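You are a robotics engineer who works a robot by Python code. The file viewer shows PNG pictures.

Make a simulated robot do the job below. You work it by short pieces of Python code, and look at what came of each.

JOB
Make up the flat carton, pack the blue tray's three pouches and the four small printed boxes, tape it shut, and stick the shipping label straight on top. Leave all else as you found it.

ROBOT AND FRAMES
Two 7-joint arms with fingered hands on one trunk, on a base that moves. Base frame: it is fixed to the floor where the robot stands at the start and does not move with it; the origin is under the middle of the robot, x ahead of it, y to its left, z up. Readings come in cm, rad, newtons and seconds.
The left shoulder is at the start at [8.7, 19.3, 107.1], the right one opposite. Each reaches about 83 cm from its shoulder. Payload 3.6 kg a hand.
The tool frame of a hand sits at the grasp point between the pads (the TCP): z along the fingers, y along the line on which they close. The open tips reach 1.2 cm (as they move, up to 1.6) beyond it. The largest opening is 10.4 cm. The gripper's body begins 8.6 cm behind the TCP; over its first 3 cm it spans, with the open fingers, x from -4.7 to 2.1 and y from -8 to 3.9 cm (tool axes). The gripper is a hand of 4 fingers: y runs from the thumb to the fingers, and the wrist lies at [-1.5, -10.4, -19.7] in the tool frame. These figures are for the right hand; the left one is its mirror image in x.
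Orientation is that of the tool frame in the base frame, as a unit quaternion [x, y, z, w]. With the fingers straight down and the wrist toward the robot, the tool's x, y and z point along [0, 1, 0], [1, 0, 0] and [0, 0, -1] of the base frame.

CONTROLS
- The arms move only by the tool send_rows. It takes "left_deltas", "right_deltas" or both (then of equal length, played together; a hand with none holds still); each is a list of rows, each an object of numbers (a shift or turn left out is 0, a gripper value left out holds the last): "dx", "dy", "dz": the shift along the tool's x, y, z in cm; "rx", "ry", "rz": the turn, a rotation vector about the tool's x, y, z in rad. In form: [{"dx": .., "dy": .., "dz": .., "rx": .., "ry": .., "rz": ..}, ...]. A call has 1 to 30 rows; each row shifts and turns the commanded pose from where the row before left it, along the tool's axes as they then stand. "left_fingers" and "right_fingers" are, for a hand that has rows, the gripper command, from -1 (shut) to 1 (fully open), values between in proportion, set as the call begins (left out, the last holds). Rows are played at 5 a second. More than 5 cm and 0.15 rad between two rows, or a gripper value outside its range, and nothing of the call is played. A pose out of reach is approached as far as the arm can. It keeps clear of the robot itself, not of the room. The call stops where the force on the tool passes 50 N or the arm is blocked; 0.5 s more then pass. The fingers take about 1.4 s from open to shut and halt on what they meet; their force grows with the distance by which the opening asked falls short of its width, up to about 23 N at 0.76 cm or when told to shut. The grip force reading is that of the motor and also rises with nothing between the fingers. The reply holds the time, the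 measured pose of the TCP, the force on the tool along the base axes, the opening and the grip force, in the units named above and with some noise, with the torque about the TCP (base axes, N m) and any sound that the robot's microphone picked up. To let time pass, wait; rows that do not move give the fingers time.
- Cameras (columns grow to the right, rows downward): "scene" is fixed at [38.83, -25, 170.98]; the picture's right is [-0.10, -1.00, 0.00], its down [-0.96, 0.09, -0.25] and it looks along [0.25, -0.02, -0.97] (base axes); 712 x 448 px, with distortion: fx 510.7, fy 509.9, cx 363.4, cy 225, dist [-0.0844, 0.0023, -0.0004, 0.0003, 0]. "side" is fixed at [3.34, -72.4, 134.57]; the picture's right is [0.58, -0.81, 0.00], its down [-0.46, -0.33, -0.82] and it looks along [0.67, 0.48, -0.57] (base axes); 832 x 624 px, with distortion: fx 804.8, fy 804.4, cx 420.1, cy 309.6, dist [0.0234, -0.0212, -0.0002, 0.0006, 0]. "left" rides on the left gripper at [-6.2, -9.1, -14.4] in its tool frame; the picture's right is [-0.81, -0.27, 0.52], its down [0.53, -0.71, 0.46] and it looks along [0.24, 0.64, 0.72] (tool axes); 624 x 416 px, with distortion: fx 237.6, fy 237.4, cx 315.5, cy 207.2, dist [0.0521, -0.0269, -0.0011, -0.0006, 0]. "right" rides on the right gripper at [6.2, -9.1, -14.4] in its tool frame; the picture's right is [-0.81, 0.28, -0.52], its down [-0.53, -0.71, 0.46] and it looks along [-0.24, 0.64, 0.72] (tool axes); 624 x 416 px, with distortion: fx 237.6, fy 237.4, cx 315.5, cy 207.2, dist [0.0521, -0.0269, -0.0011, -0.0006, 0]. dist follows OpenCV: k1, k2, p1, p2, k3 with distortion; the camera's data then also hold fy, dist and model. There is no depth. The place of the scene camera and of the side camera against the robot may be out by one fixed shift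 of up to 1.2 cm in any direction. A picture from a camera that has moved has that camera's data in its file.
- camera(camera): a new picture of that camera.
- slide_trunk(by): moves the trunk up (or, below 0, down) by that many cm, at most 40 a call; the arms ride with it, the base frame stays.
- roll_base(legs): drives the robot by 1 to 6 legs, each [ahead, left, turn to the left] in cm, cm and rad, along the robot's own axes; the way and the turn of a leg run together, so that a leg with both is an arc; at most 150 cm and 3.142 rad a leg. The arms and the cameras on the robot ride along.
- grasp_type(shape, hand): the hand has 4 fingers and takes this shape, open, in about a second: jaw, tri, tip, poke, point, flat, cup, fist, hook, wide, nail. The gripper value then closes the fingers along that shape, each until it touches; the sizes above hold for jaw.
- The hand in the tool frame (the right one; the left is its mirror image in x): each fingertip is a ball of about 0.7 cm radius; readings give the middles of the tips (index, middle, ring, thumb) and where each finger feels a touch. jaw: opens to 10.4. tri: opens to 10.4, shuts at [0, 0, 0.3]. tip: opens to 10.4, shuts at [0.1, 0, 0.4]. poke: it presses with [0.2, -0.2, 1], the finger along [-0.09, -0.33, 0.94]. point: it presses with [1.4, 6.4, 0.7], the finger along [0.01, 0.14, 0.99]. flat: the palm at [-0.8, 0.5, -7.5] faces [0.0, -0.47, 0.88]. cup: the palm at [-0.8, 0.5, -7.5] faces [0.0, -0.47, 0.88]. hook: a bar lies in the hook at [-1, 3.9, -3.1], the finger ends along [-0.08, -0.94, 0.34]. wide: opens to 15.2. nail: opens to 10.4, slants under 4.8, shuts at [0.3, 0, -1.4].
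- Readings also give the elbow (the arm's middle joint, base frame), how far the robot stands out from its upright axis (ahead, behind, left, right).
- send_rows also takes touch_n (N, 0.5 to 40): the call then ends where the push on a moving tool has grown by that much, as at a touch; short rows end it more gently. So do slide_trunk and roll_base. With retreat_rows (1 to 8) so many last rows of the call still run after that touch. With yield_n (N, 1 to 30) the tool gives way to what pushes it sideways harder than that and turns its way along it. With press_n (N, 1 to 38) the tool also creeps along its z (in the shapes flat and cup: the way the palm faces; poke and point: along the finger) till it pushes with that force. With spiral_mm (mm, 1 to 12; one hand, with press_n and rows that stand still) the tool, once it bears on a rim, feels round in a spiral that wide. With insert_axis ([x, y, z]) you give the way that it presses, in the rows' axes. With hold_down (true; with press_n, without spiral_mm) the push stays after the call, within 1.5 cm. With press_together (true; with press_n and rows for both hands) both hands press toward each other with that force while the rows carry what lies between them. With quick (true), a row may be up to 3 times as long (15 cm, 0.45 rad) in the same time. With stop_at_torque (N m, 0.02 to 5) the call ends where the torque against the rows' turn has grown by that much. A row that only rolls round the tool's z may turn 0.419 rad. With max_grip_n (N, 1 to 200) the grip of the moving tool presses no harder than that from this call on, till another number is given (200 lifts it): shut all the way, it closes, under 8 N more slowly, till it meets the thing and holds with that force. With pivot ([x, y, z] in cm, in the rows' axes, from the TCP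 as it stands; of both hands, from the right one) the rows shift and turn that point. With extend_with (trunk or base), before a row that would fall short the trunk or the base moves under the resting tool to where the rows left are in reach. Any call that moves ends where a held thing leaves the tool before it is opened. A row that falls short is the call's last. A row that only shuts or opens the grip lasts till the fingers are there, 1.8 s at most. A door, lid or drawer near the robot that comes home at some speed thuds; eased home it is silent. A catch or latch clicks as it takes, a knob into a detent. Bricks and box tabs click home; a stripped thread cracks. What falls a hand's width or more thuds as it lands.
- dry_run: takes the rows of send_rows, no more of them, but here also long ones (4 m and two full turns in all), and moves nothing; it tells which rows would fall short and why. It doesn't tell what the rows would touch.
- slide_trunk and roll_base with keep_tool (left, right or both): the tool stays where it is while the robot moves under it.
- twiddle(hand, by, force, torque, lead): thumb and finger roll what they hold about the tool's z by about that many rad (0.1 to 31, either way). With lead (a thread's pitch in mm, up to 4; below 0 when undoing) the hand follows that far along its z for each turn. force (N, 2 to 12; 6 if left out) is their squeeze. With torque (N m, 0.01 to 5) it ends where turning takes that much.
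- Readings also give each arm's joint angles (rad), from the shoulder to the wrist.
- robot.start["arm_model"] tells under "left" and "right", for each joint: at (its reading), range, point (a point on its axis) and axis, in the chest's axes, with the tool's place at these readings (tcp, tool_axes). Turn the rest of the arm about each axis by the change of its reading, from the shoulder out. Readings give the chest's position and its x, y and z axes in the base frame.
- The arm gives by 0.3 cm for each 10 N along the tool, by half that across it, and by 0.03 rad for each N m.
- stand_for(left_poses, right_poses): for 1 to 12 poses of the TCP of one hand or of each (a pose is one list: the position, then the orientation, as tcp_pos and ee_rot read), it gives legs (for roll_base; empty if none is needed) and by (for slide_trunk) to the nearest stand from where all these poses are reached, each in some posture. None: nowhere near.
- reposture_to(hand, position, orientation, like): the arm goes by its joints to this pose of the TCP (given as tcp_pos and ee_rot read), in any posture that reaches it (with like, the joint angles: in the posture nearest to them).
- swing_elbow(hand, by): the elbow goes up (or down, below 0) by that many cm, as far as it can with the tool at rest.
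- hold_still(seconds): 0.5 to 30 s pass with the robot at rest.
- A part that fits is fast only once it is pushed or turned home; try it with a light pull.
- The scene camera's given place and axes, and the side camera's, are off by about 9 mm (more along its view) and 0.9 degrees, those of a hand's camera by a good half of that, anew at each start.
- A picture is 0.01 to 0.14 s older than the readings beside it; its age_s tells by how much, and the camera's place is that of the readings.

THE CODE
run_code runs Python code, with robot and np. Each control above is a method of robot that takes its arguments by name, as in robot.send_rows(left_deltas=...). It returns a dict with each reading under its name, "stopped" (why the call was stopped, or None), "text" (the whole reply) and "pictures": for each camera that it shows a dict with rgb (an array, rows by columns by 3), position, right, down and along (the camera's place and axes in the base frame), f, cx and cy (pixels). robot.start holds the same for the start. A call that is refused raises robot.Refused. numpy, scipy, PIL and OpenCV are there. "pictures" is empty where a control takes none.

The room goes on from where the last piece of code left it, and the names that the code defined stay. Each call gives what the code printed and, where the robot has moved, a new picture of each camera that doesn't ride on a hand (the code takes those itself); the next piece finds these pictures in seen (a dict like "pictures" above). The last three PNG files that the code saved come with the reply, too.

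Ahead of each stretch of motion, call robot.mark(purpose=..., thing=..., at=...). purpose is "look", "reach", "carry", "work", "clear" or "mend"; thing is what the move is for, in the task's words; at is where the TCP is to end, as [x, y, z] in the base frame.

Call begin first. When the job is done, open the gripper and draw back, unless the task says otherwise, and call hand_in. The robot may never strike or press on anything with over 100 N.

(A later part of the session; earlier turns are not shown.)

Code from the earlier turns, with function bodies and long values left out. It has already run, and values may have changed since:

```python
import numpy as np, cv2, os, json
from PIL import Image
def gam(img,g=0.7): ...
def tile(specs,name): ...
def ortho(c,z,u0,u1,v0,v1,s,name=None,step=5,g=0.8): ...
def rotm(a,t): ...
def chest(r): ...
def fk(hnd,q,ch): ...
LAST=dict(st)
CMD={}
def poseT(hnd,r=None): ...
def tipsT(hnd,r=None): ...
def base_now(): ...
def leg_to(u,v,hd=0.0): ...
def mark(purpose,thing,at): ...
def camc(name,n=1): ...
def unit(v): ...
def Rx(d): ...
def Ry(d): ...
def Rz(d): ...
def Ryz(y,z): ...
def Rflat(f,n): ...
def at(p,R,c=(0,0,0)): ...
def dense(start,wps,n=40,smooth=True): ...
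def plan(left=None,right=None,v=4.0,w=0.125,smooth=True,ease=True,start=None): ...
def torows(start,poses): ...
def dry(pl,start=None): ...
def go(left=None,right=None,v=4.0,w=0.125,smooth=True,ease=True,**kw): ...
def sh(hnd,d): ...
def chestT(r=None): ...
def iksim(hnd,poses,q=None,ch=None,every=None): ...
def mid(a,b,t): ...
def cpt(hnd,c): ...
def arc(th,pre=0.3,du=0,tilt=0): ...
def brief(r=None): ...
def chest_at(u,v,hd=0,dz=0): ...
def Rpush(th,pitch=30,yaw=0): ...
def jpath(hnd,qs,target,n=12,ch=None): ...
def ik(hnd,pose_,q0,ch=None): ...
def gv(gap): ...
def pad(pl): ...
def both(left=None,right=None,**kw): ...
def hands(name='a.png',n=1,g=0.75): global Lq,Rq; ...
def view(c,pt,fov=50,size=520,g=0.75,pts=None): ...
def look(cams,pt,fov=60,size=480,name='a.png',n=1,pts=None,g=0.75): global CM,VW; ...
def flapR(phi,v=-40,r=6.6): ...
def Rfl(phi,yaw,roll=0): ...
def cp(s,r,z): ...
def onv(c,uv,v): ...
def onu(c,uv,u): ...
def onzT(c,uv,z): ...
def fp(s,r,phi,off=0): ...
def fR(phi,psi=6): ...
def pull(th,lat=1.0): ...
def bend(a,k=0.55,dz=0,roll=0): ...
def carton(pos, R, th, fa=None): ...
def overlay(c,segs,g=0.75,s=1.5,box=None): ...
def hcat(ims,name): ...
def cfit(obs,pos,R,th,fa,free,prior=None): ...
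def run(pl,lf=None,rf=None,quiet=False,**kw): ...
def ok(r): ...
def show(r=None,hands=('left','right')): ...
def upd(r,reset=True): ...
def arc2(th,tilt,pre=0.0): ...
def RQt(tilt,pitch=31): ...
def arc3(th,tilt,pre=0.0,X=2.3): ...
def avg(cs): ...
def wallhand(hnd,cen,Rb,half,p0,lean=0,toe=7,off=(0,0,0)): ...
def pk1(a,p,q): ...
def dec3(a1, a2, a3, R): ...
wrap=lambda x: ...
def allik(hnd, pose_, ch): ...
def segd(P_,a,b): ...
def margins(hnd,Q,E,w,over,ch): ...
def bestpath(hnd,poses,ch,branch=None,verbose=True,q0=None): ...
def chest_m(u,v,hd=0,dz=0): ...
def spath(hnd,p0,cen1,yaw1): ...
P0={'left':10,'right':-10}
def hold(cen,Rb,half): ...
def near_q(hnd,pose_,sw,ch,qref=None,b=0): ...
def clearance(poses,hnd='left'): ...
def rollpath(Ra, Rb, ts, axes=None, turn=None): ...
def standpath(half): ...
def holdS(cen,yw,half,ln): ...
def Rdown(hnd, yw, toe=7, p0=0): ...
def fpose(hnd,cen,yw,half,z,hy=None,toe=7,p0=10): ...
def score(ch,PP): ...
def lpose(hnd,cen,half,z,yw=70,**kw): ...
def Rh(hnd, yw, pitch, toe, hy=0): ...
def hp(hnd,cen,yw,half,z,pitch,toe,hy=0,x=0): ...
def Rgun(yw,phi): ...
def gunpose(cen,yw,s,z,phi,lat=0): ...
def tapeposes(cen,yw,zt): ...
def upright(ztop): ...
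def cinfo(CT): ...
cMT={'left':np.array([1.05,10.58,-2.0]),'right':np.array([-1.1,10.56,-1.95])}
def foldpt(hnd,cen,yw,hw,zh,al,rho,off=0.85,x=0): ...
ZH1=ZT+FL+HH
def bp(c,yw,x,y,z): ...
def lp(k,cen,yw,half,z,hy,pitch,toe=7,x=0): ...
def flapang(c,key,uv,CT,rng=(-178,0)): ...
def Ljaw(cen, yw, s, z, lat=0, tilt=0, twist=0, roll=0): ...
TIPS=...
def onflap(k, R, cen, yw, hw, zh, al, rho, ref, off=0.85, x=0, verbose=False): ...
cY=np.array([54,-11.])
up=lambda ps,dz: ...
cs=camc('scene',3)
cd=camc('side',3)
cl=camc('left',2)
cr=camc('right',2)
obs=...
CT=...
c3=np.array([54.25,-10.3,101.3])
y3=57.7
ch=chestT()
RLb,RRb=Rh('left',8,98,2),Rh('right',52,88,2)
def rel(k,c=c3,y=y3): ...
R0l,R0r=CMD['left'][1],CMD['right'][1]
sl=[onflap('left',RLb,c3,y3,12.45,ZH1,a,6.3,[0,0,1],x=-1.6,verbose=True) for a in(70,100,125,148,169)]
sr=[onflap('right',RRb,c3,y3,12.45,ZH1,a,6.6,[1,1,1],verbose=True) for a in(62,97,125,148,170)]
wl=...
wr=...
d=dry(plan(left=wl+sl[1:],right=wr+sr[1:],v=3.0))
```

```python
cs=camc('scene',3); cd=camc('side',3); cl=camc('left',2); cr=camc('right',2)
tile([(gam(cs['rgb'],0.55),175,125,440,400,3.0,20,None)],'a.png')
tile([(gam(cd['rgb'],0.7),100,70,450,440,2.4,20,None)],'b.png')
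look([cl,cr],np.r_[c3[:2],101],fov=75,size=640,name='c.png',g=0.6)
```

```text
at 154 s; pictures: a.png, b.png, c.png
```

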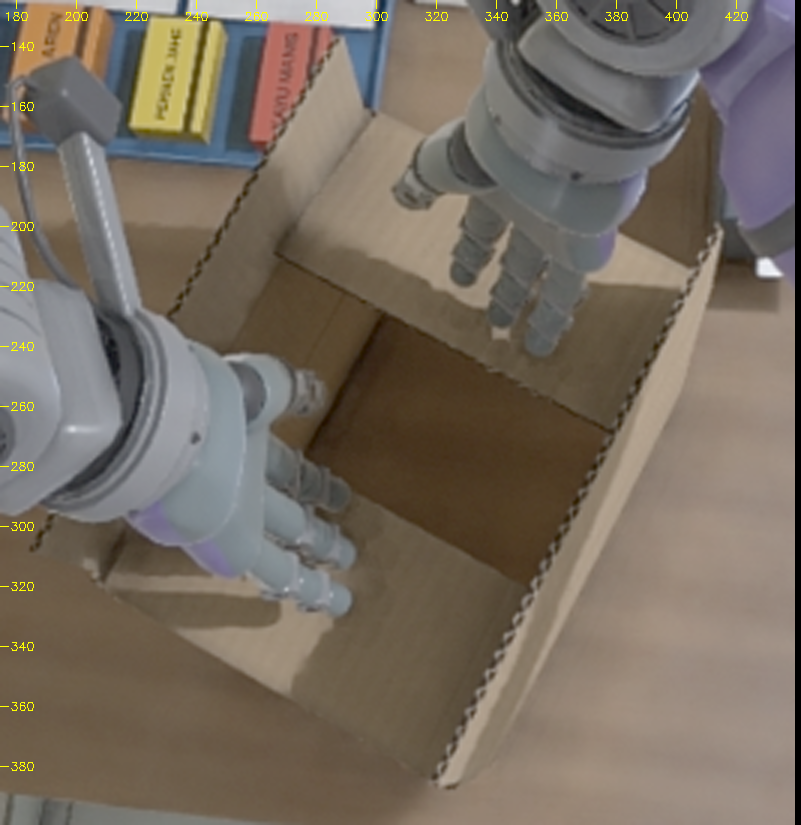

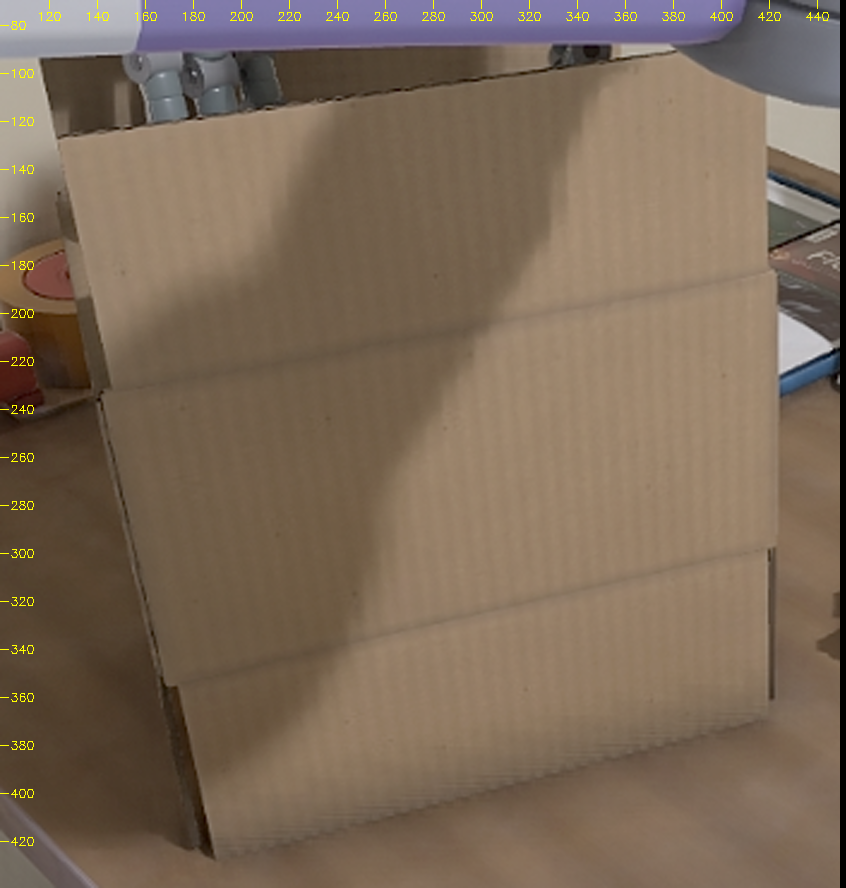

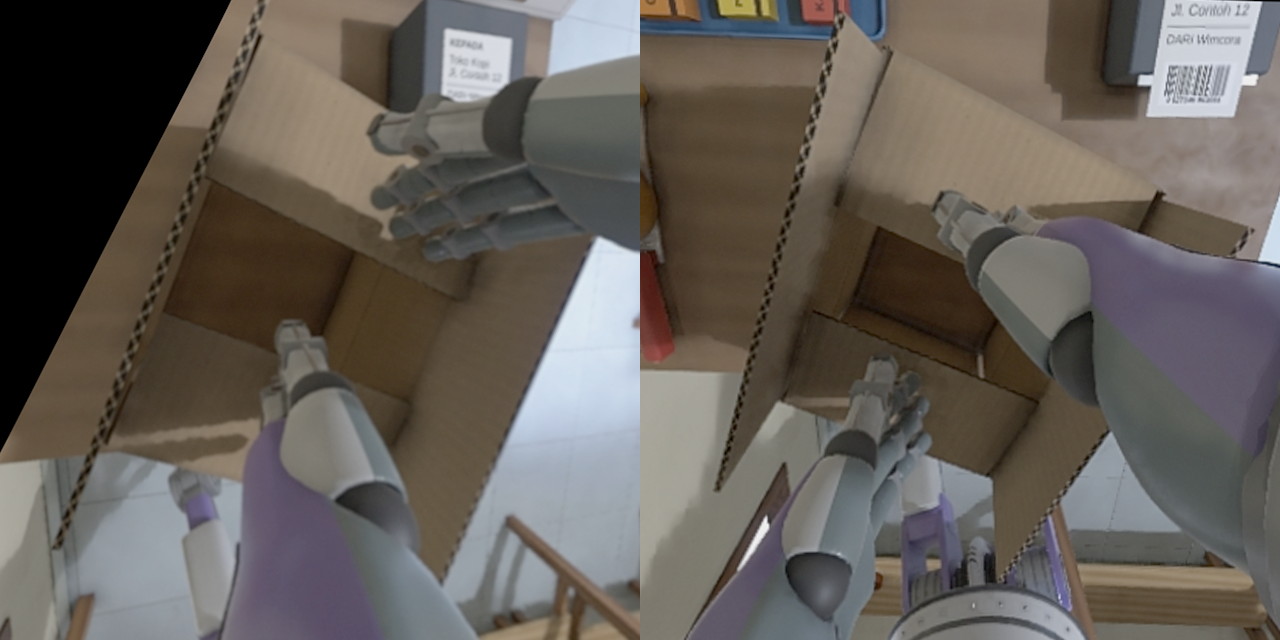

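```python
obs=[(cs,'An1',(320,385)),(cs,'An0',(414.5,200.5)),(cs,'Cn0',(185,308)),(cs,'Cn1',(287,137)),(cs,'c3n',(298,162)),(cs,'c2n',(207,318.5)),(cs,'Dn0',(267,209)),
(cd,'c0f',(422,298)),(cd,'c0n',(422,182)),(cd,'c1f',(168,355)),(cd,'c1n',(141,233)),(cd,'An1',(124,127)),(cd,'Af0',(419,369)),(cd,'Af1',(190,428)),
(VW[1],'Cn0',(717-640,491)),(VW[1],'Cn1',(840-640,12)),(VW[1],'Bn1',(813-640,311)),(VW[1],'Bn0',(1037-640,401)),(VW[1],'Dn0',(838-640,206)),(VW[1],'An0',(1252-640,230)),(VW[0],'Dn1',(467,301)),(VW[0],'Bn0',(411,403)),(VW[0],'Cn0',(58,548))]
CT=cfit(obs,np.array([62,-22,101.3]),Rz(66)@Ry(90),88,{'Cn':5,'An':0,'Bn':-88,'Dn':-80},['An','Bn','Cn','Dn','Af'],upright(101.3)); c3,y3=cinfo(CT)
for k in P0: print(k,((tipsT(k)-[c3[0],c3[1],ZH1])@Rz(y3)).round(2))
```

```text
pos [ 63.13 -22.89 101.59] ypr [176.15  89.79 109.62] theta 89.1 {'Cn': 1.8, 'An': 0.5, 'Bn': -86.3, 'Dn': -73.6, 'Af': 7.3} res [ 3.4  2.   2.3  0.3  1.2  1.6  1.   4.7  0.9  4.5  1.   4.2  5.   0.9  5.5  1.6  2.8  1.1  1.2  4.5  0.8  4.7 21.9]
top centre [ 55.27  -9.72 101.62] yaw 66.5 theta 89.1
left [[ 0.7   4.2   4.13]
 [-0.52  6.25  3.38]
 [-1.57  8.14  4.58]
 [ 2.88  1.61  8.27]]
right [[ 0.26 -6.77  5.07]
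 [-1.74 -6.    3.82]
 [-4.1  -5.52  4.74]
 [ 2.75 -7.73  9.69]]
at 154 s; pictures: none, as the robot has not moved
```

```python
RLc,RRc=Rh('left',13,99,2),Rh('right',62,88,2)
c3=np.array([55.35,-9.7,101.3])
sl=[onflap('left',mid(RLb,RLc,t),c3,y3,12.45,ZH1,a,rho,[0,0,1],x=-1.2,verbose=True) for a,rho,t in((88,5.0,0.6),(108,5.0,1),(128,5.2,1),(150,5.7,1),(169,6.0,1))]
sr=[onflap('right',mid(RRb,RRc,t),c3,y3,12.45,ZH1,a,rho,[1,1,1],x=-0.3,verbose=True) for a,rho,t in((76,5.8,0.6),(102,5.8,1),(127,6.0,1),(151,6.3,1),(172,6.4,1))]
pl=plan(left=sl,right=sr,v=1.5); d=dry(pl)
if 'every row is in reach' in d['text']:
    mark('mend','short flaps of the carton',sr[-1][0])
    r=run(pl); brief()
    for k in P0: print(k,((tipsT(k)-[c3[0],c3[1],ZH1])@Rz(y3)).round(2))
    cl=camc('left',2); cr=camc('right',2); look([cl,cr],np.r_[c3[:2],98],fov=75,size=640,name='c.png',g=0.55)
```

```text
left 88 n [1.5 0.8 2.2 5.5] e [ 8.7  6.6  5.  11.4] x [ 2.5  1.2 -0.   4.7]
left 108 n [2.1 0.8 1.6 6.8] e [8.6 6.9 5.  9.8] x [ 2.6  1.2 -0.   4.9]
left 128 n [2.6 0.8 0.9 7.4] e [8.4 7.3 5.2 7.9] x [ 2.6  1.2 -0.   4.9]
left 150 n [3.7 1.6 0.8 7.9] e [8.  7.6 5.7 5.8] x [ 2.6  1.2 -0.   4.9]
left 169 n [4.3 2.2 0.9 7.5] e [7.3 7.6 6.  3.8] x [2.6 1.2 0.  4.9]
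right 76 n [2.1 0.9 1.5 6.7] e [5.6 5.7 6.1 6. ] x [ 2.2 -0.  -2.2  4.9]
right 102 n [1.9 0.8 1.6 6.4] e [5.5 6.  5.9 4. ] x [ 2.2 -0.  -2.2  4.9]
right 127 n [1.6 0.9 1.5 5. ] e [5.5 6.4 6.1 2.3] x [ 2.2 -0.  -2.2  4.9]
right 151 n [1.2 0.8 1.3 3. ] e [5.7 6.9 6.3 1.4] x [ 2.2 -0.  -2.2  4.9]
right 172 n [0.8 0.9 1.2 1. ] e [5.9 7.  6.3 1.2] x [ 2.2 -0.  -2.2  4.9]
every row is in reach
  off right [-0.25  0.49  0.29] 0.019
t 156.5 
L p [ 51.12 -12.06 102.41] y [-0.22  0.38 -0.9 ] z [ 0.13 -0.9  -0.42] F [ 3.2 -1.5  0.1] M [-0.04 -0.13 -0.08] gap 9.62 0.1 elb [ 31.  23. 116.] q [ 1.43  0.26 -1.3   1.64  1.51 -1.35  2.77] touch [None, None, [3.52, 9.99, -2.87], None]
R p [ 59.36  -9.98 103.1 ] y [ 0.4  -0.16 -0.9 ] z [-0.79  0.44 -0.43] F [-3.1  1.9  2.8] M [-0.02 -0.04 -0.05] gap 0.0 0.1 elb [ 48. -37. 120.] q [ 1.5   0.7  -1.2   1.2   1.76 -1.7   1.31] touch [None, [-1.09, 7.9, -5.82], None, None]
t 156.5 FL [ 3.2 -1.5  0.1] FR [-3.1  1.9  2.8] L [None, None, [3.52, 9.99, -2.87], None] R [None, [-1.09, 7.9, -5.82], None, None] None []
left [[ 1.2   6.49 -6.4 ]
 [-0.05  8.42 -7.1 ]
 [-1.24 10.01 -5.87]
 [ 3.62  4.03 -2.32]]
right [[  2.44 -10.33  -5.41]
 [  0.08 -10.12  -6.68]
 [ -2.07  -9.85  -5.76]
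 [  5.04 -10.83  -0.78]]
at 156 s; pictures: scene, side, c.png
```

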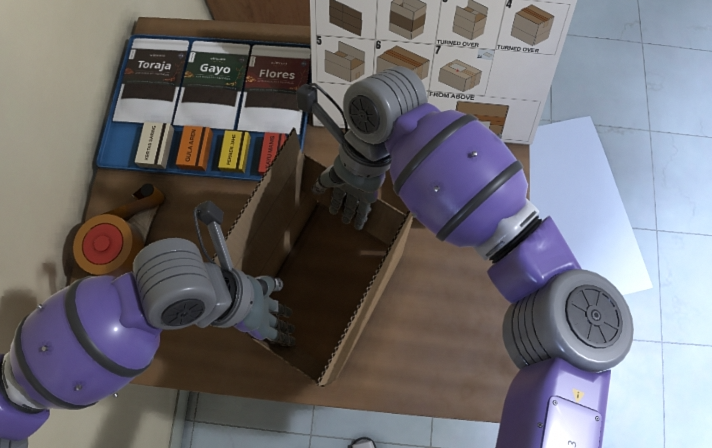

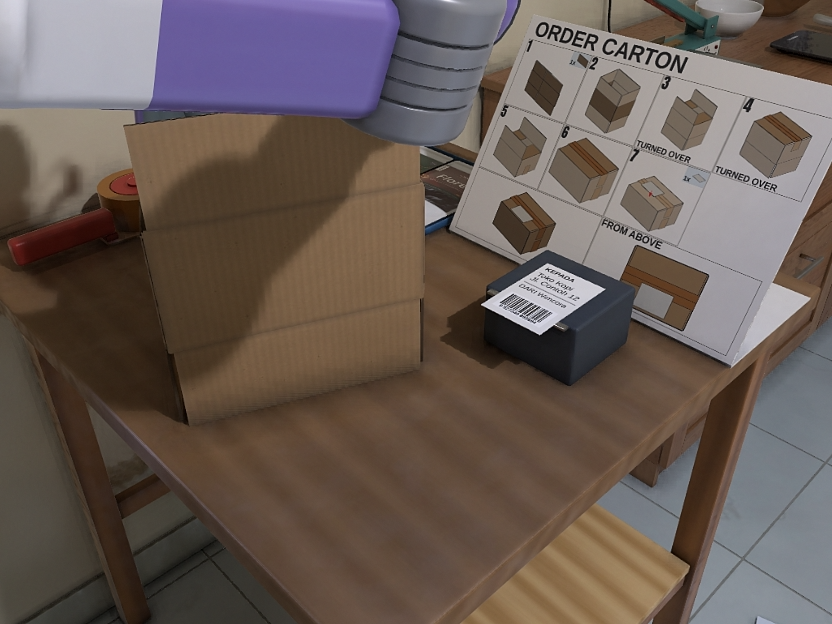

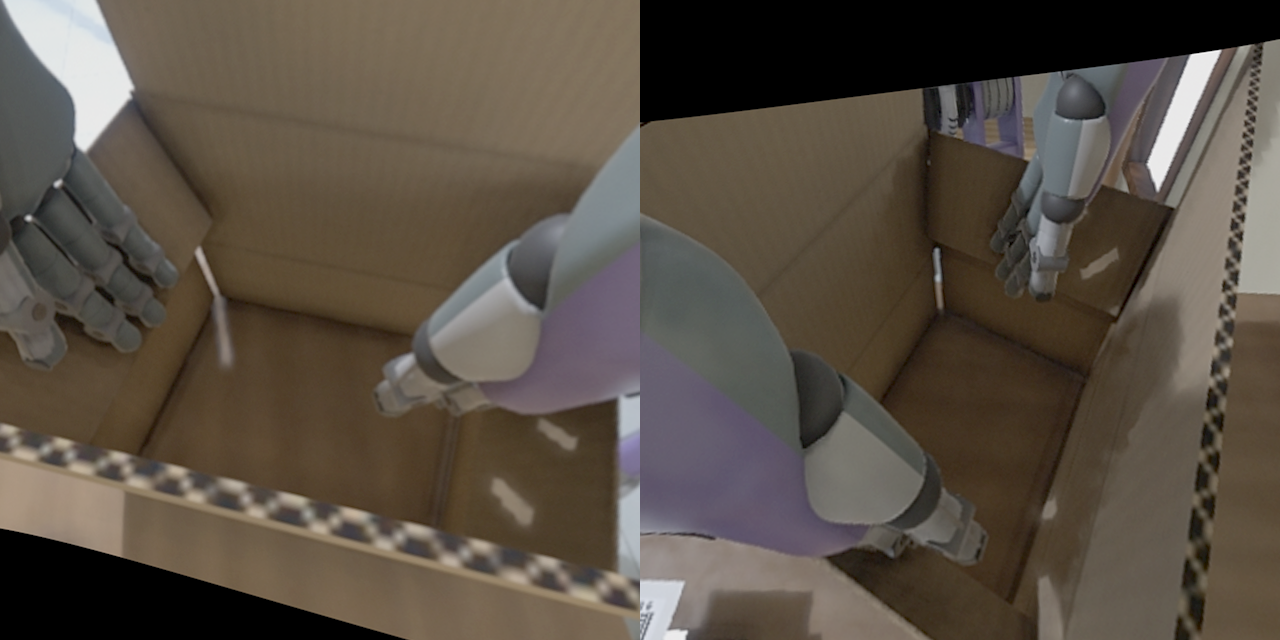

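```python
print(flapang(VW[0],'Dn1',(213,218),CT),flapang(VW[1],'Bn0',(929-640,238),CT),flapang(VW[1],'Bn1',(1115-640,321),CT))
P,S=carton(CT[0],CT[1],CT[2],{**CT[3],'Dn':-160,'Bn':-160})
Image.fromarray(np.hstack([overlay(VW[0],S,g=1,s=1),overlay(VW[1],S,g=1,s=1)])).save('c.png')
```

```text
(np.float64(3.193610169345329), np.float64(-161.5)) (np.float64(12.179615350209334), np.float64(-167.5)) (np.float64(4.461750169831412), np.float64(-129.0))
at 156 s; pictures: c.png
```

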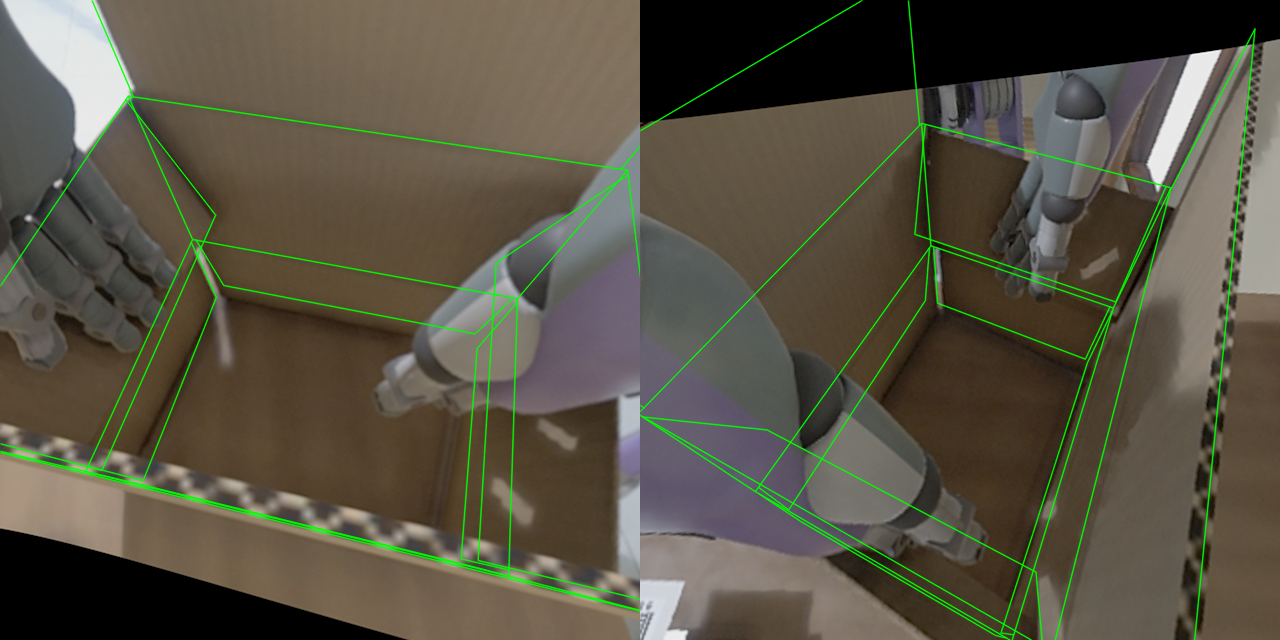

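```python
RRd=Rh('right',62,88,-5)
e1={'left':at(cpt('left',cMT['left'])+Rz(y3)@[0,0.25,0],RLc,cMT['left']),'right':at(cpt('right',cMT['right'])+Rz(y3)@[0,-0.55,0],RRd,cMT['right'])}
RL1,RR1=Rh('left',-22,80,7),Rh('right',0,100,8)
aL=onflap('left',RL1,c3,y3-90,8.8,ZH1,-2,6.3,[1,1,1],off=1.9,verbose=True); aR=onflap('right',RR1,c3,y3-90,8.8,ZH1,0,6.6,[1,1,1],off=1.9,verbose=True)
wl=[at(bp(c3,y3,0,6.2,ZH1-4),RLc,cMT['left']),at(bp(c3,y3,0.3,5.5,ZH1+2),RLc,cMT['left']),at(bp(c3,y3,3,4.5,ZH1+9.0),mid(RLc,RL1,0.4),cMT['left']),at(bp(c3,y3,7.5,2,ZH1+11.0),mid(RLc,RL1,0.8),cMT['left']),up(aL,4.0),aL]
wr=[at(bp(c3,y3,0,-7.6,ZH1-4),RRc,cMT['right']),at(bp(c3,y3,-0.3,-6.8,ZH1+2),RRc,cMT['right']),at(bp(c3,y3,-3,-5.5,ZH1+9.5),mid(RRc,RR1,0.35),cMT['right']),at(bp(c3,y3,-7.5,-2.5,ZH1+11.2),mid(RRc,RR1,0.8),cMT['right']),up(aR,4.0),aR]
gl=[onflap('left',RL1,c3,y3-90,8.8,ZH1,a,rho,[1,1,1]) for a,rho in((15,6.3),(35,6.2),(55,6.0),(75,5.8),(90,5.6))]; gr=[onflap('right',RR1,c3,y3-90,8.8,ZH1,a,rho,[1,1,1]) for a,rho in((15,6.5),(35,6.2),(55,6.0),(75,5.8),(90,5.6))]
d=dry(plan(left=[e1['left']]+wl+gl,right=[e1['right']]+wr+gr,v=3.0))
if 'every row is in reach' in d['text']:
    mark('mend','short flaps of the carton',e1['right'][0])
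    r=ok(go(left=[e1['left']],right=[e1['right']],quiet=True)); brief()
    mark('reach','long flaps of the carton',aR[0])
    r=go(left=wl,right=wr,v=3.0); brief()
    cs=camc('scene',3); cd=camc('side',3); cl=camc('left',2); cr=camc('right',2); look([cl,cr],np.r_[c3[:2],101],fov=65,size=640,name='c.png',g=0.55)
```

```text
left -2 n [2.1 2.  1.9 2.8] e [ 7.1  5.6  6.2 12. ] x [ 2.1  0.1 -2.2  4.1]
right 0 n [1.9 2.8 3.7 1.1] e [ 6.6  6.   7.2 10.6] x [ 2.1 -0.2 -1.9  5.7]
every row is in reach
  off right [-0.32  0.49  0.3 ] 0.024
t 157.2 FL [ 4.  -2.5 -0.9] FR [-2.9  1.1  0. ] L [None, None, [3.66, 9.02, -4.27], None] R [None, [-1.21, 9.94, -3.72], None, None] None []
t 160.7 
L p [ 57.28  -4.71 116.06] y [ 0.29  0.26 -0.92] z [-0.27 -0.9  -0.33] F [ 0.8 -0.5 -0.4] M [ 0.01 -0.03  0.  ] gap 9.62 0.1 elb [ 33.  23. 123.] q [ 1.64  0.21 -1.07  1.19  1.75 -1.61  1.79] touch [[-1.19, 8.02, -5.21], None, None, None]
R p [ 52.96 -14.72 116.15] y [-0.15 -0.33 -0.93] z [-0.09  0.94 -0.32] F [ 0.8  0.7 -0.3] M [-0.    0.02  0.02] gap 0.0 0.0 elb [ 38. -53. 126.] q [ 1.51  1.32 -1.04  2.03  2.04 -1.36  2.63] touch 
t 160.7 FL [ 0.8 -0.5 -0.4] FR [ 0.8  0.7 -0.3] L [[-1.19, 8.02, -5.21], None, None, None] R None None []
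at 161 s; pictures: scene, side, c.png
```

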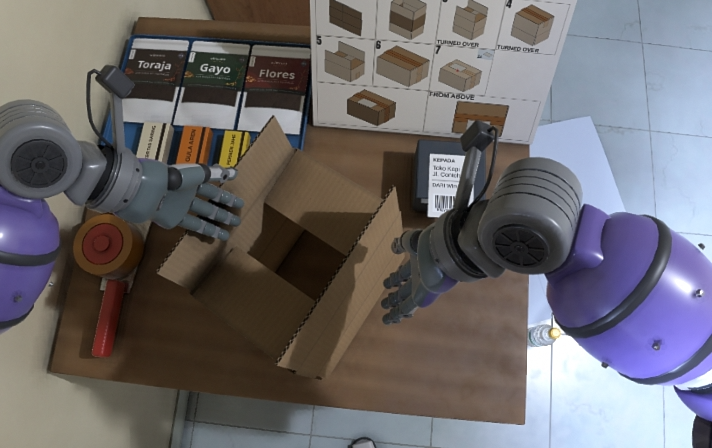

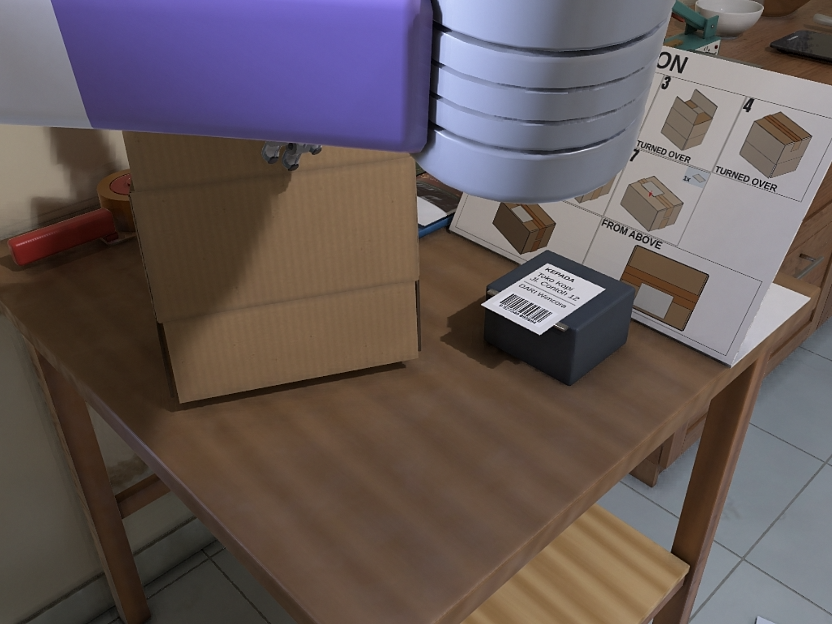

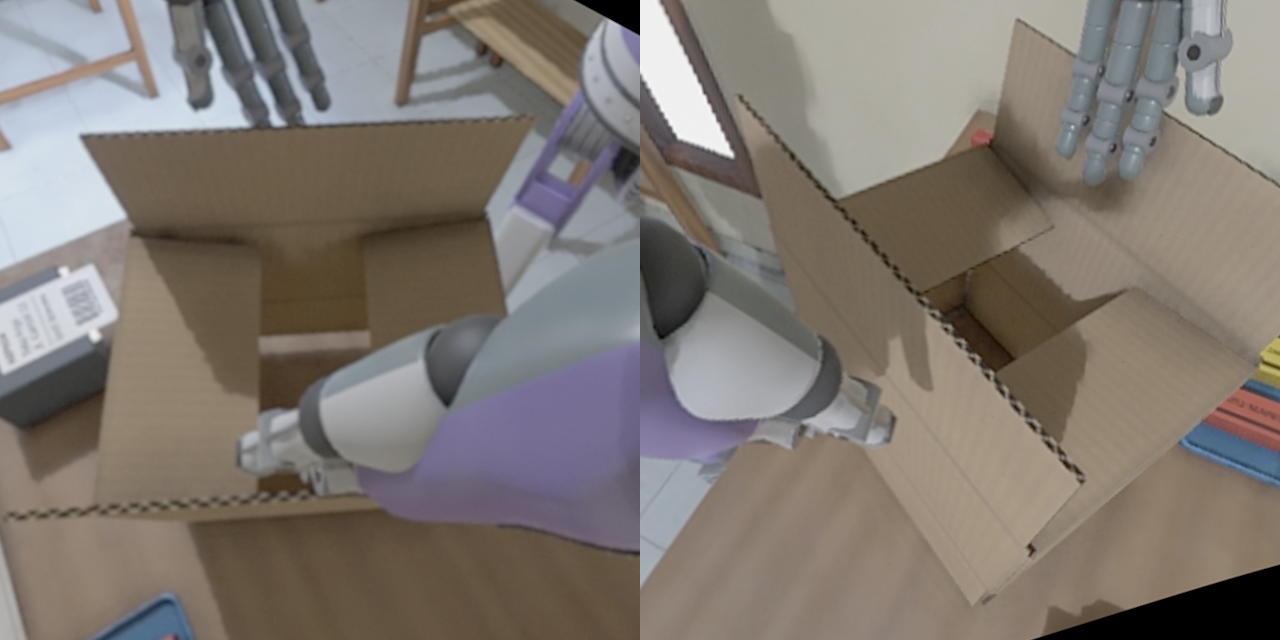

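```python
obs=[(cs,'An1',(279,360)),(cs,'An0',(394,187)),(cs,'Cn0',(158,272)),(cs,'Cn1',(273,117)),(cd,'c0f',(419,281)),(cd,'c1f',(157,322)),(cd,'Af0',(417,359)),(cd,'Af1',(179,403)),
(VW[1],'Cn0',(1017-640,19)),(VW[1],'An1',(738-640,96)),(VW[1],'An0',(1083-640,480)),(VW[1],'Bn1',(1052-640,228)),(VW[1],'Dn0',(1133-640,289)),(VW[1],'c0n',(1032-640,552)),(VW[0],'Dn1',(262,248)),(VW[0],'Bn0',(362,238)),(VW[0],'An0',(82,135)),(VW[0],'An1',(534,117)),(VW[0],'Cn1',(5,517))]
CTt=cfit(obs,np.array([64,-20,102.3]),Rz(66)@Ry(96),88,{'Cn':5,'An':0,'Bn':-95,'Dn':-95},['An','Bn','Cn','Dn','Af']); cinfo(CTt)
print('axis',(CTt[1][:,0]@Rz(y3)).round(3))
P,S=carton(*CTt)
for k in('Cn0','Cn1','An0','An1','Cf0','Cf1','Af0','Af1'): print(k,((P[k]-[c3[0],c3[1],ZH1])@Rz(y3)).round(1))
for k in P0: print(k,((tipsT(k)-[c3[0],c3[1],ZH1])@Rz(y3)).round(2))
pl=plan(left=wl,right=wr,v=3.0,start=e1)
for i in range(len(pl['left'])):
    print(i,*[((pl[k][i][0]+TIPS[k]@pl[k][i][1].T-[c3[0],c3[1],ZH1])@Rz(y3))[:,[0,2]].round(1).tolist() for k in P0])
```

```text
pos [ 63.7  -21.16 103.53] ypr [-120.95   82.58  178.16] theta 88.3 {'Cn': 1.7, 'An': 1.2, 'Bn': -101.9, 'Dn': -100.7, 'Af': 9.9} res [5.7 2.  3.6 4.5 5.3 5.3 6.1 1.1 8.9 0.4 6.5 3.8 0.4 1.  6.  3.9 8.2 6.1 4.5]
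top centre [ 57.24  -7.4  102.42] yaw 60.9 theta 88.3
axis [-0.13  0.02 -0.99]
Cn0 [14.3 10.1  9. ]
Cn1 [ 11.8 -14.4   8.9]
An0 [ -6.2 -12.1  11.3]
An1 [-3.8 12.4 11.4]
Cf0 [ 10.2  10.6 -20.6]
Cf1 [  7.7 -13.8 -20.7]
Af0 [-11.3 -11.4 -18.1]
Af1 [ -8.9  13.1 -18. ]
left [[10.95 -2.27  7.21]
 [10.78 -0.24  5.67]
 [10.81  2.09  6.32]
 [11.98 -4.07 12.14]]
right [[-10.6   -1.99   6.77]
 [-11.35   0.28   6.03]
 [-12.42   2.13   7.44]
 [ -9.8   -5.57  10.65]]
0 [[1.3, -5.6], [-0.0, -6.3], [-1.3, -5.0], [3.7, -1.6]] [[2.1, -5.0], [-0.1, -6.1], [-2.3, -5.4], [4.9, -0.3]]
1 [[1.4, -3.4], [-0.0, -4.1], [-1.2, -2.8], [3.7, 0.6]] [[2.3, -2.9], [0.0, -4.1], [-2.2, -3.3], [5.0, 1.7]]
2 [[1.6, -0.6], [0.2, -1.3], [-1.0, -0.0], [3.9, 3.4]] [[2.0, -0.1], [-0.2, -1.3], [-2.4, -0.5], [4.8, 4.5]]
3 [[1.7, 2.3], [0.3, 1.6], [-0.9, 2.9], [4.0, 6.3]] [[1.9, 2.8], [-0.3, 1.6], [-2.5, 2.4], [4.7, 7.4]]
4 [[2.1, 4.8], [0.8, 4.0], [-0.3, 5.2], [4.2, 8.9]] [[1.2, 5.3], [-1.0, 4.2], [-3.2, 5.0], [3.9, 9.9]]
5 [[2.8, 7.5], [1.7, 6.6], [0.7, 7.7], [4.8, 11.7]] [[0.3, 8.1], [-1.9, 7.0], [-4.0, 7.9], [2.9, 12.6]]
6 [[3.7, 9.6], [2.7, 8.7], [1.9, 9.7], [5.4, 14.0]] [[-0.7, 10.2], [-2.8, 9.2], [-4.8, 10.1], [1.8, 14.7]]
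7 [[4.5, 10.6], [3.7, 9.6], [2.9, 10.5], [6.1, 15.1]] [[-1.8, 11.0], [-3.7, 10.0], [-5.6, 10.9], [0.6, 15.3]]
8 [[5.5, 11.4], [4.8, 10.2], [4.2, 11.1], [7.0, 15.9]] [[-3.1, 11.5], [-4.8, 10.5], [-6.6, 11.5], [-1.0, 15.8]]
9 [[6.6, 12.0], [6.1, 10.8], [5.6, 11.6], [7.9, 16.6]] [[-4.5, 11.8], [-6.1, 11.0], [-7.6, 12.0], [-2.6, 16.0]]
10 [[7.7, 12.3], [7.2, 11.0], [6.9, 11.7], [8.8, 17.0]] [[-5.9, 12.0], [-7.2, 11.2], [-8.6, 12.3], [-4.3, 16.1]]
11 [[9.6, 12.0], [9.4, 10.7], [9.1, 11.3], [10.7, 16.8]] [[-8.4, 11.7], [-9.5, 10.9], [-10.7, 12.1], [-7.2, 15.7]]
12 [[11.1, 11.0], [11.0, 9.6], [10.9, 10.2], [12.0, 15.9]] [[-10.7, 10.7], [-11.5, 10.0], [-12.5, 11.2], [-9.8, 14.6]]
13 [[11.1, 8.2], [11.0, 6.7], [10.9, 7.3], [12.0, 13.0]] [[-10.7, 7.8], [-11.6, 7.2], [-12.5, 8.4], [-9.9, 11.7]]
14 [[11.1, 7.0], [11.0, 5.6], [10.9, 6.1], [12.0, 11.9]] [[-10.7, 6.6], [-11.6, 6.0], [-12.5, 7.2], [-9.9, 10.6]]
at 161 s; pictures: none, as the robot has not moved
```

```python
Fy=Rz(y3)
wl=[sh('left',Fy@[-2.4,0,0.1]),sh('left',Fy@[-4.7,0,0.2])]
wr=[sh('right',Fy@[-0.5,0,0]),sh('right',Fy@[-0.8,0,0])]
mark('mend','carton',wl[-1][0])
pl=plan(left=wl,right=wr,v=0.6)
p2=plan(left=[sh('left',Fy@[-4.9,0,3]),sh('left',Fy@[-3.5,0,6.3])],right=[wr[-1],wr[-1]],v=2.5,start={'left':wl[-1],'right':wr[-1]})
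pl={k:pl[k]+p2[k] for k in pl}
r=run(pl); brief()
cs=camc('scene',3); cd=camc('side',3); cl=camc('left',2); cr=camc('right',2); look([cl,cr],np.r_[c3[:2],101],fov=65,size=640,name='c.png',g=0.55)
tile([(gam(cs['rgb'],0.55),165,115,440,400,3.0,20,None)],'a.png')
tile([(gam(cd['rgb'],0.7),100,110,450,440,2.4,20,None)],'b.png')
```

```text
t 163.7 
L p [ 55.83  -7.81 122.2 ] y [ 0.29  0.26 -0.92] z [-0.27 -0.9  -0.34] F [-0.  -0.6  0.6] M [0.03 0.02 0.04] gap 9.62 0.1 elb [ 34.  21. 126.] q [ 1.74  0.16 -1.02  1.23  1.78 -1.67  1.93] touch 
R p [ 52.77 -15.32 116.1 ] y [-0.15 -0.33 -0.93] z [-0.09  0.94 -0.32] F [-0.3  0.6  0.6] M [ 0.01 -0.02  0.01] gap 0.0 0.1 elb [ 38. -53. 126.] q [ 1.5   1.35 -1.04  2.04  2.05 -1.36  2.61] touch 
t 163.7 FL [-0.  -0.6  0.6] FR [-0.3  0.6  0.6] L None R None None []
at 164 s; pictures: scene, side, c.png, a.png, b.png
```

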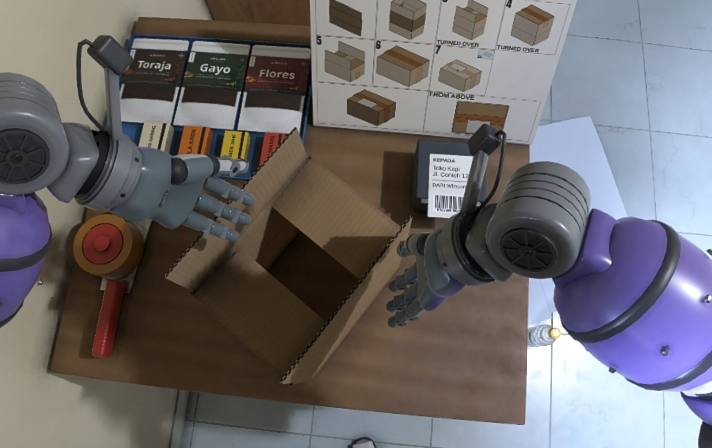

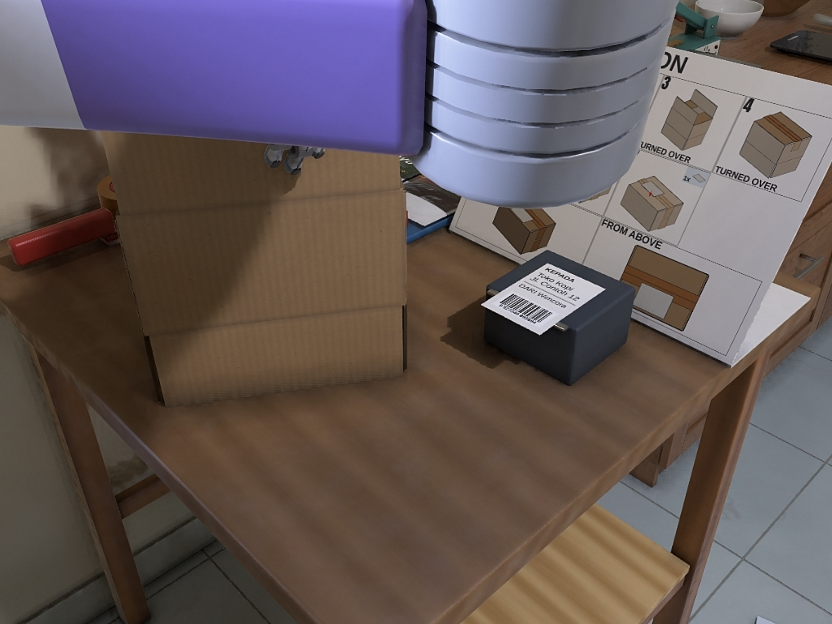

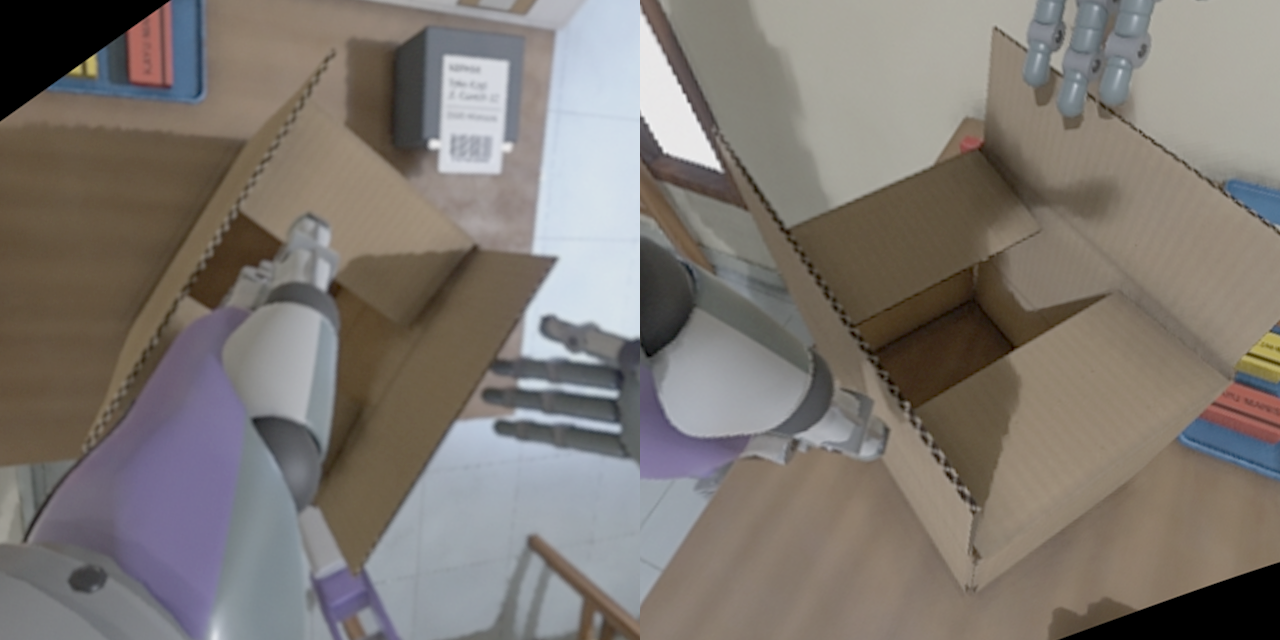

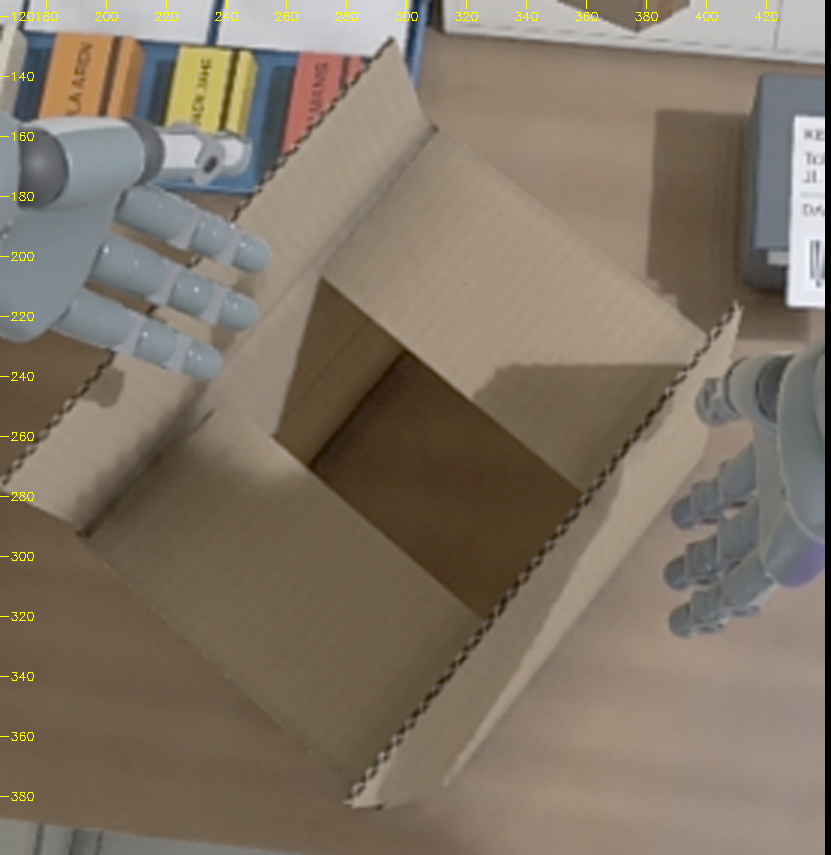

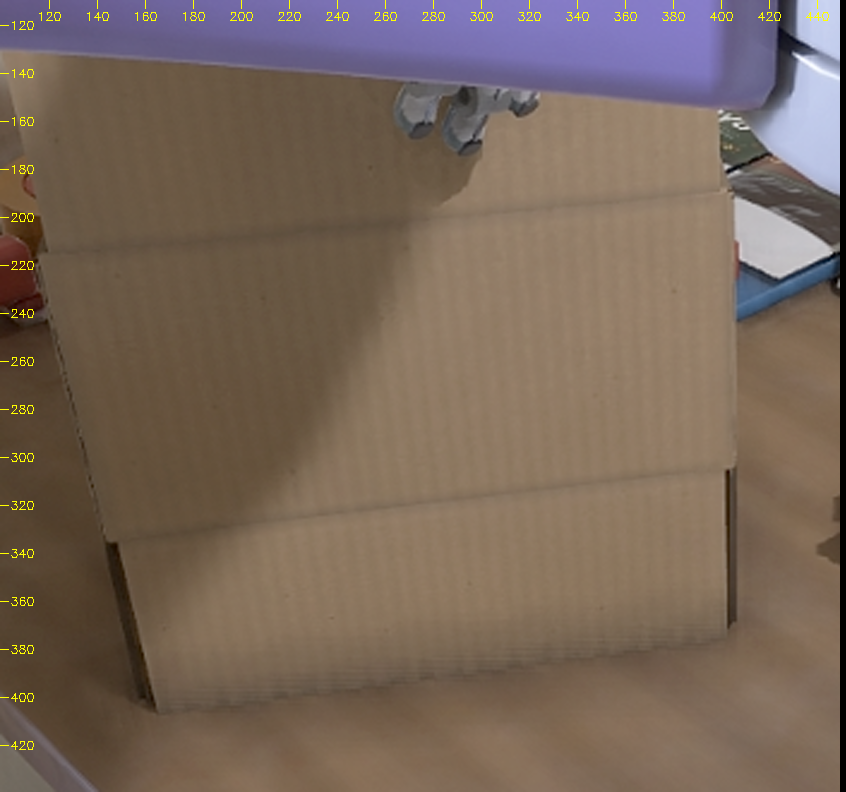

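```python
obs=[(cs,'An1',(280.5,382.5)),(cs,'An0',(410.5,215.5)),(cs,'Cn0',(165,277)),(cs,'Cn1',(295,128)),(cs,'c3n',(309,156.5)),(cs,'c2n',(190.5,293)),(cs,'Dn0',(272,207)),(cs,'Bn1',(235,251)),
(cd,'c0f',(405,304)),(cd,'c0n',(404,189)),(cd,'c1f',(144,335)),(cd,'c1n',(116,215)),(cd,'Af0',(402,376)),(cd,'Af1',(165,406)),
(VW[1],'Cn0',(994-640,28)),(VW[1],'An0',(976-640,510)),(VW[1],'Bn1',(1040-640,230)),(VW[1],'Dn0',(1115-640,292)),(VW[1],'c3n',(1231-640,377)),(VW[0],'Dn1',(405,327)),(VW[0],'An0',(557,258)),(VW[0],'An1',(359,572)),(VW[0],'Cn1',(333,50))]
CT=cfit(obs,np.array([60,-24,101.3]),Rz(55)@Ry(90),88,{'Cn':5,'An':0,'Bn':-98,'Dn':-98},['An','Bn','Cn','Dn','Af'],upright(101.3)); c3,y3=cinfo(CT)
for k in P0: print(k,((tipsT(k)-[c3[0],c3[1],ZH1])@Rz(y3)).round(2))
```

```text
pos [ 60.91 -22.62 101.59] ypr [48.61 89.9  -6.42] theta 88.9 {'Cn': 4.0, 'An': -1.3, 'Bn': -104.9, 'Dn': -99.6, 'Af': 7.5} res [ 2.8  2.   1.4  3.2  1.7  0.2  1.5  3.9  3.3  0.2  6.   1.1  3.8  0.9  1.7  4.1  3.7  0.7  2.6  1.5  6.5 18.9  3.1]
top centre [ 55.86  -8.16 101.6 ] yaw 55.0 theta 88.9
left [[ 6.28 -1.06 13.36]
 [ 5.76  0.96 11.84]
 [ 5.27  3.19 12.48]
 [ 7.64 -2.63 18.28]]
right [[-12.17  -4.7    6.73]
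 [-13.35  -2.61   6.  ]
 [-14.76  -1.01   7.41]
 [-10.67  -8.05  10.61]]
at 164 s; pictures: none, as the robot has not moved
```

```python
c3=np.array([55.9,-8.15,101.3]); y3=55.0
RL0,RR0=Rh('left',-26,76,7),Rh('right',-3,100,8)
aL=onflap('left',RL0,c3,y3-90,8.8,ZH1,-5,6.3,[1,1,1],off=2.1,verbose=True); aR=onflap('right',RR0,c3,y3-90,8.8,ZH1,0,6.8,[2,1,0],off=1.7,verbose=True)
wl=[up(aL,5.6),aL]; wr=[(0.5*(CMD['right'][0]+aR[0]),mid(CMD['right'][1],RR0,0.5)),aR]
cY=np.array([54.5,-10.3]); yY=63
fl=[onflap('left',RL0,c3,y3-90,8.8,ZH1,12,6.3,[1,1,1])]; fr=[onflap('right',RR0,c3,y3-90,8.8,ZH1,15,6.8,[2,1,0])]
fl.append(onflap('left',RL1,cY,yY-90,8.8,ZH1,33,6.3,[1,1,1])); fr.append(onflap('right',RR0,cY,yY-90,8.8,ZH1,35,6.4,[1,1,1]))
gl=[onflap('left',RL1,cY,yY-90,8.8,ZH1,a,rho,[1,1,1]) for a,rho in((55,6.0),(75,5.8),(90,5.6))]; gr=[onflap('right',RR0,cY,yY-90,8.8,ZH1,a,rho,[1,1,1]) for a,rho in((55,6.0),(75,5.8),(90,5.6))]
d=dry(plan(left=wl+fl+gl,right=wr+fr+gr,v=2.0))
if 'every row is in reach' in d['text']:
    mark('reach','long flaps of the carton',aR[0])
    r=ok(go(left=wl,right=wr,v=2.2,smooth=False,quiet=True)); brief()
    if not LAST.get('left_touch') and not LAST.get('right_touch'):
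        mark('work','long flaps of the carton',fr[-1][0])
        r=go(left=fl,right=fr,v=1.2); brief()
```

```text
left -5 n [2.8 2.5 2.1 3.4] e [ 7.2  5.6  6.  12.3] x [ 2.   0.2 -2.2  3.5]
right 0 n [1.7 2.9 4.1 0.3] e [ 7.   6.4  7.6 10.9] x [ 0.7 -1.4 -3.   4.2]
every row is in reach
t 165.4 FL [ 1.2 -0.1 -0.5] FR [-1.   0.1 -0.3] L None R None None []
  off left [0.22 0.43 0.24] 0.018
t 167.6 
L p [ 55.18  -9.33 115.73] y [ 0.29  0.28 -0.91] z [-0.26 -0.89 -0.36] F [3.  7.2 1.8] M [ 0.75 -0.34 -0.05] gap 9.62 0.1 elb [ 34.  21. 123.] q [ 1.63  0.18 -1.09  1.34  1.7  -1.57  1.95] touch [None, [1.14, 10.89, -1.67], [3.29, 9.58, -1.62], None]
R p [ 53.98 -10.7  115.63] y [-0.19 -0.34 -0.92] z [-0.03  0.94 -0.34] F [-4.1 -6.7  1.6] M [-0.61  0.27 -0.15] gap 9.58 0.0 elb [ 41. -50. 125.] q [ 1.57  1.2  -1.1   2.02  1.95 -1.34  2.8 ] touch [[1.41, 9.77, -2.04], [-0.75, 10.87, -1.51], None, None]
t 167.6 FL [3.  7.2 1.8] FR [-4.1 -6.7  1.6] L [None, [1.14, 10.89, -1.67], [3.29, 9.58, -1.62], None] R [[1.41, 9.77, -2.04], [-0.75, 10.87, -1.51], None, None] None []
at 168 s; pictures: scene, side
```

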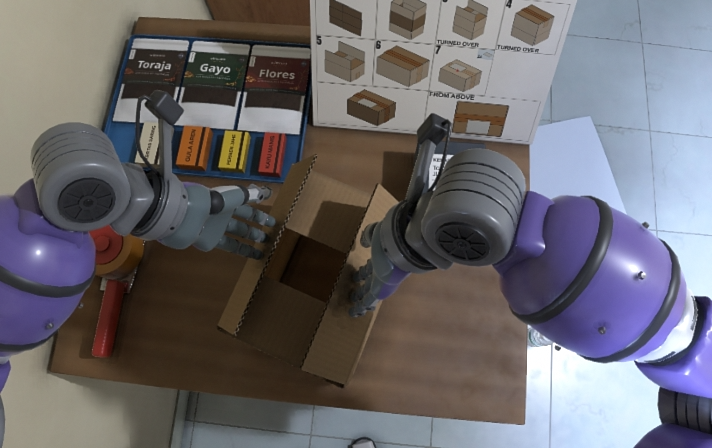

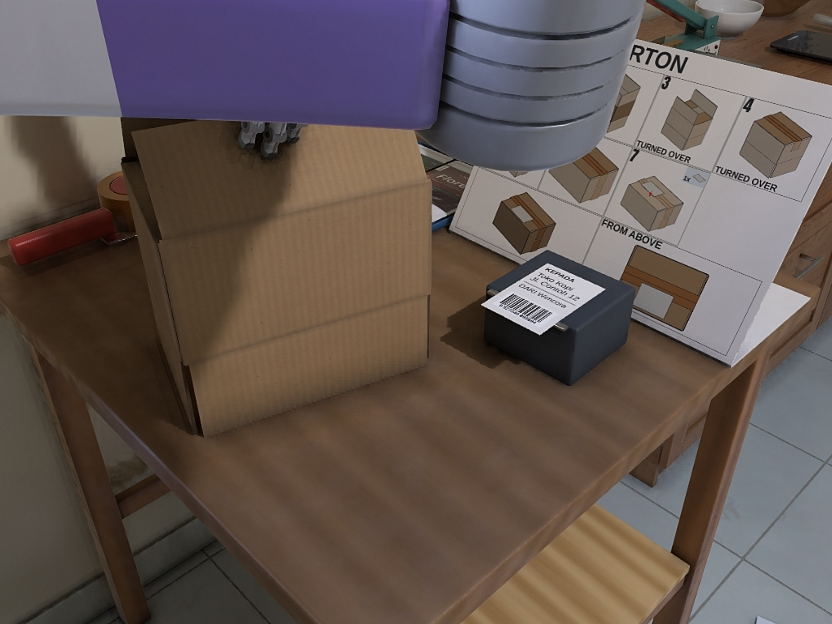

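```python
cs=camc('scene',3); cd=camc('side',3); cl=camc('left',2); cr=camc('right',2); look([cl,cr],np.r_[cY,102],fov=75,size=640,name='c.png',g=0.55)
tile([(gam(cs['rgb'],0.55),195,135,430,400,3.2,20,None)],'a.png')
tile([(gam(cd['rgb'],0.7),100,110,450,450,2.4,20,None)],'b.png')
```

```text
at 168 s; pictures: c.png, a.png, b.png
```

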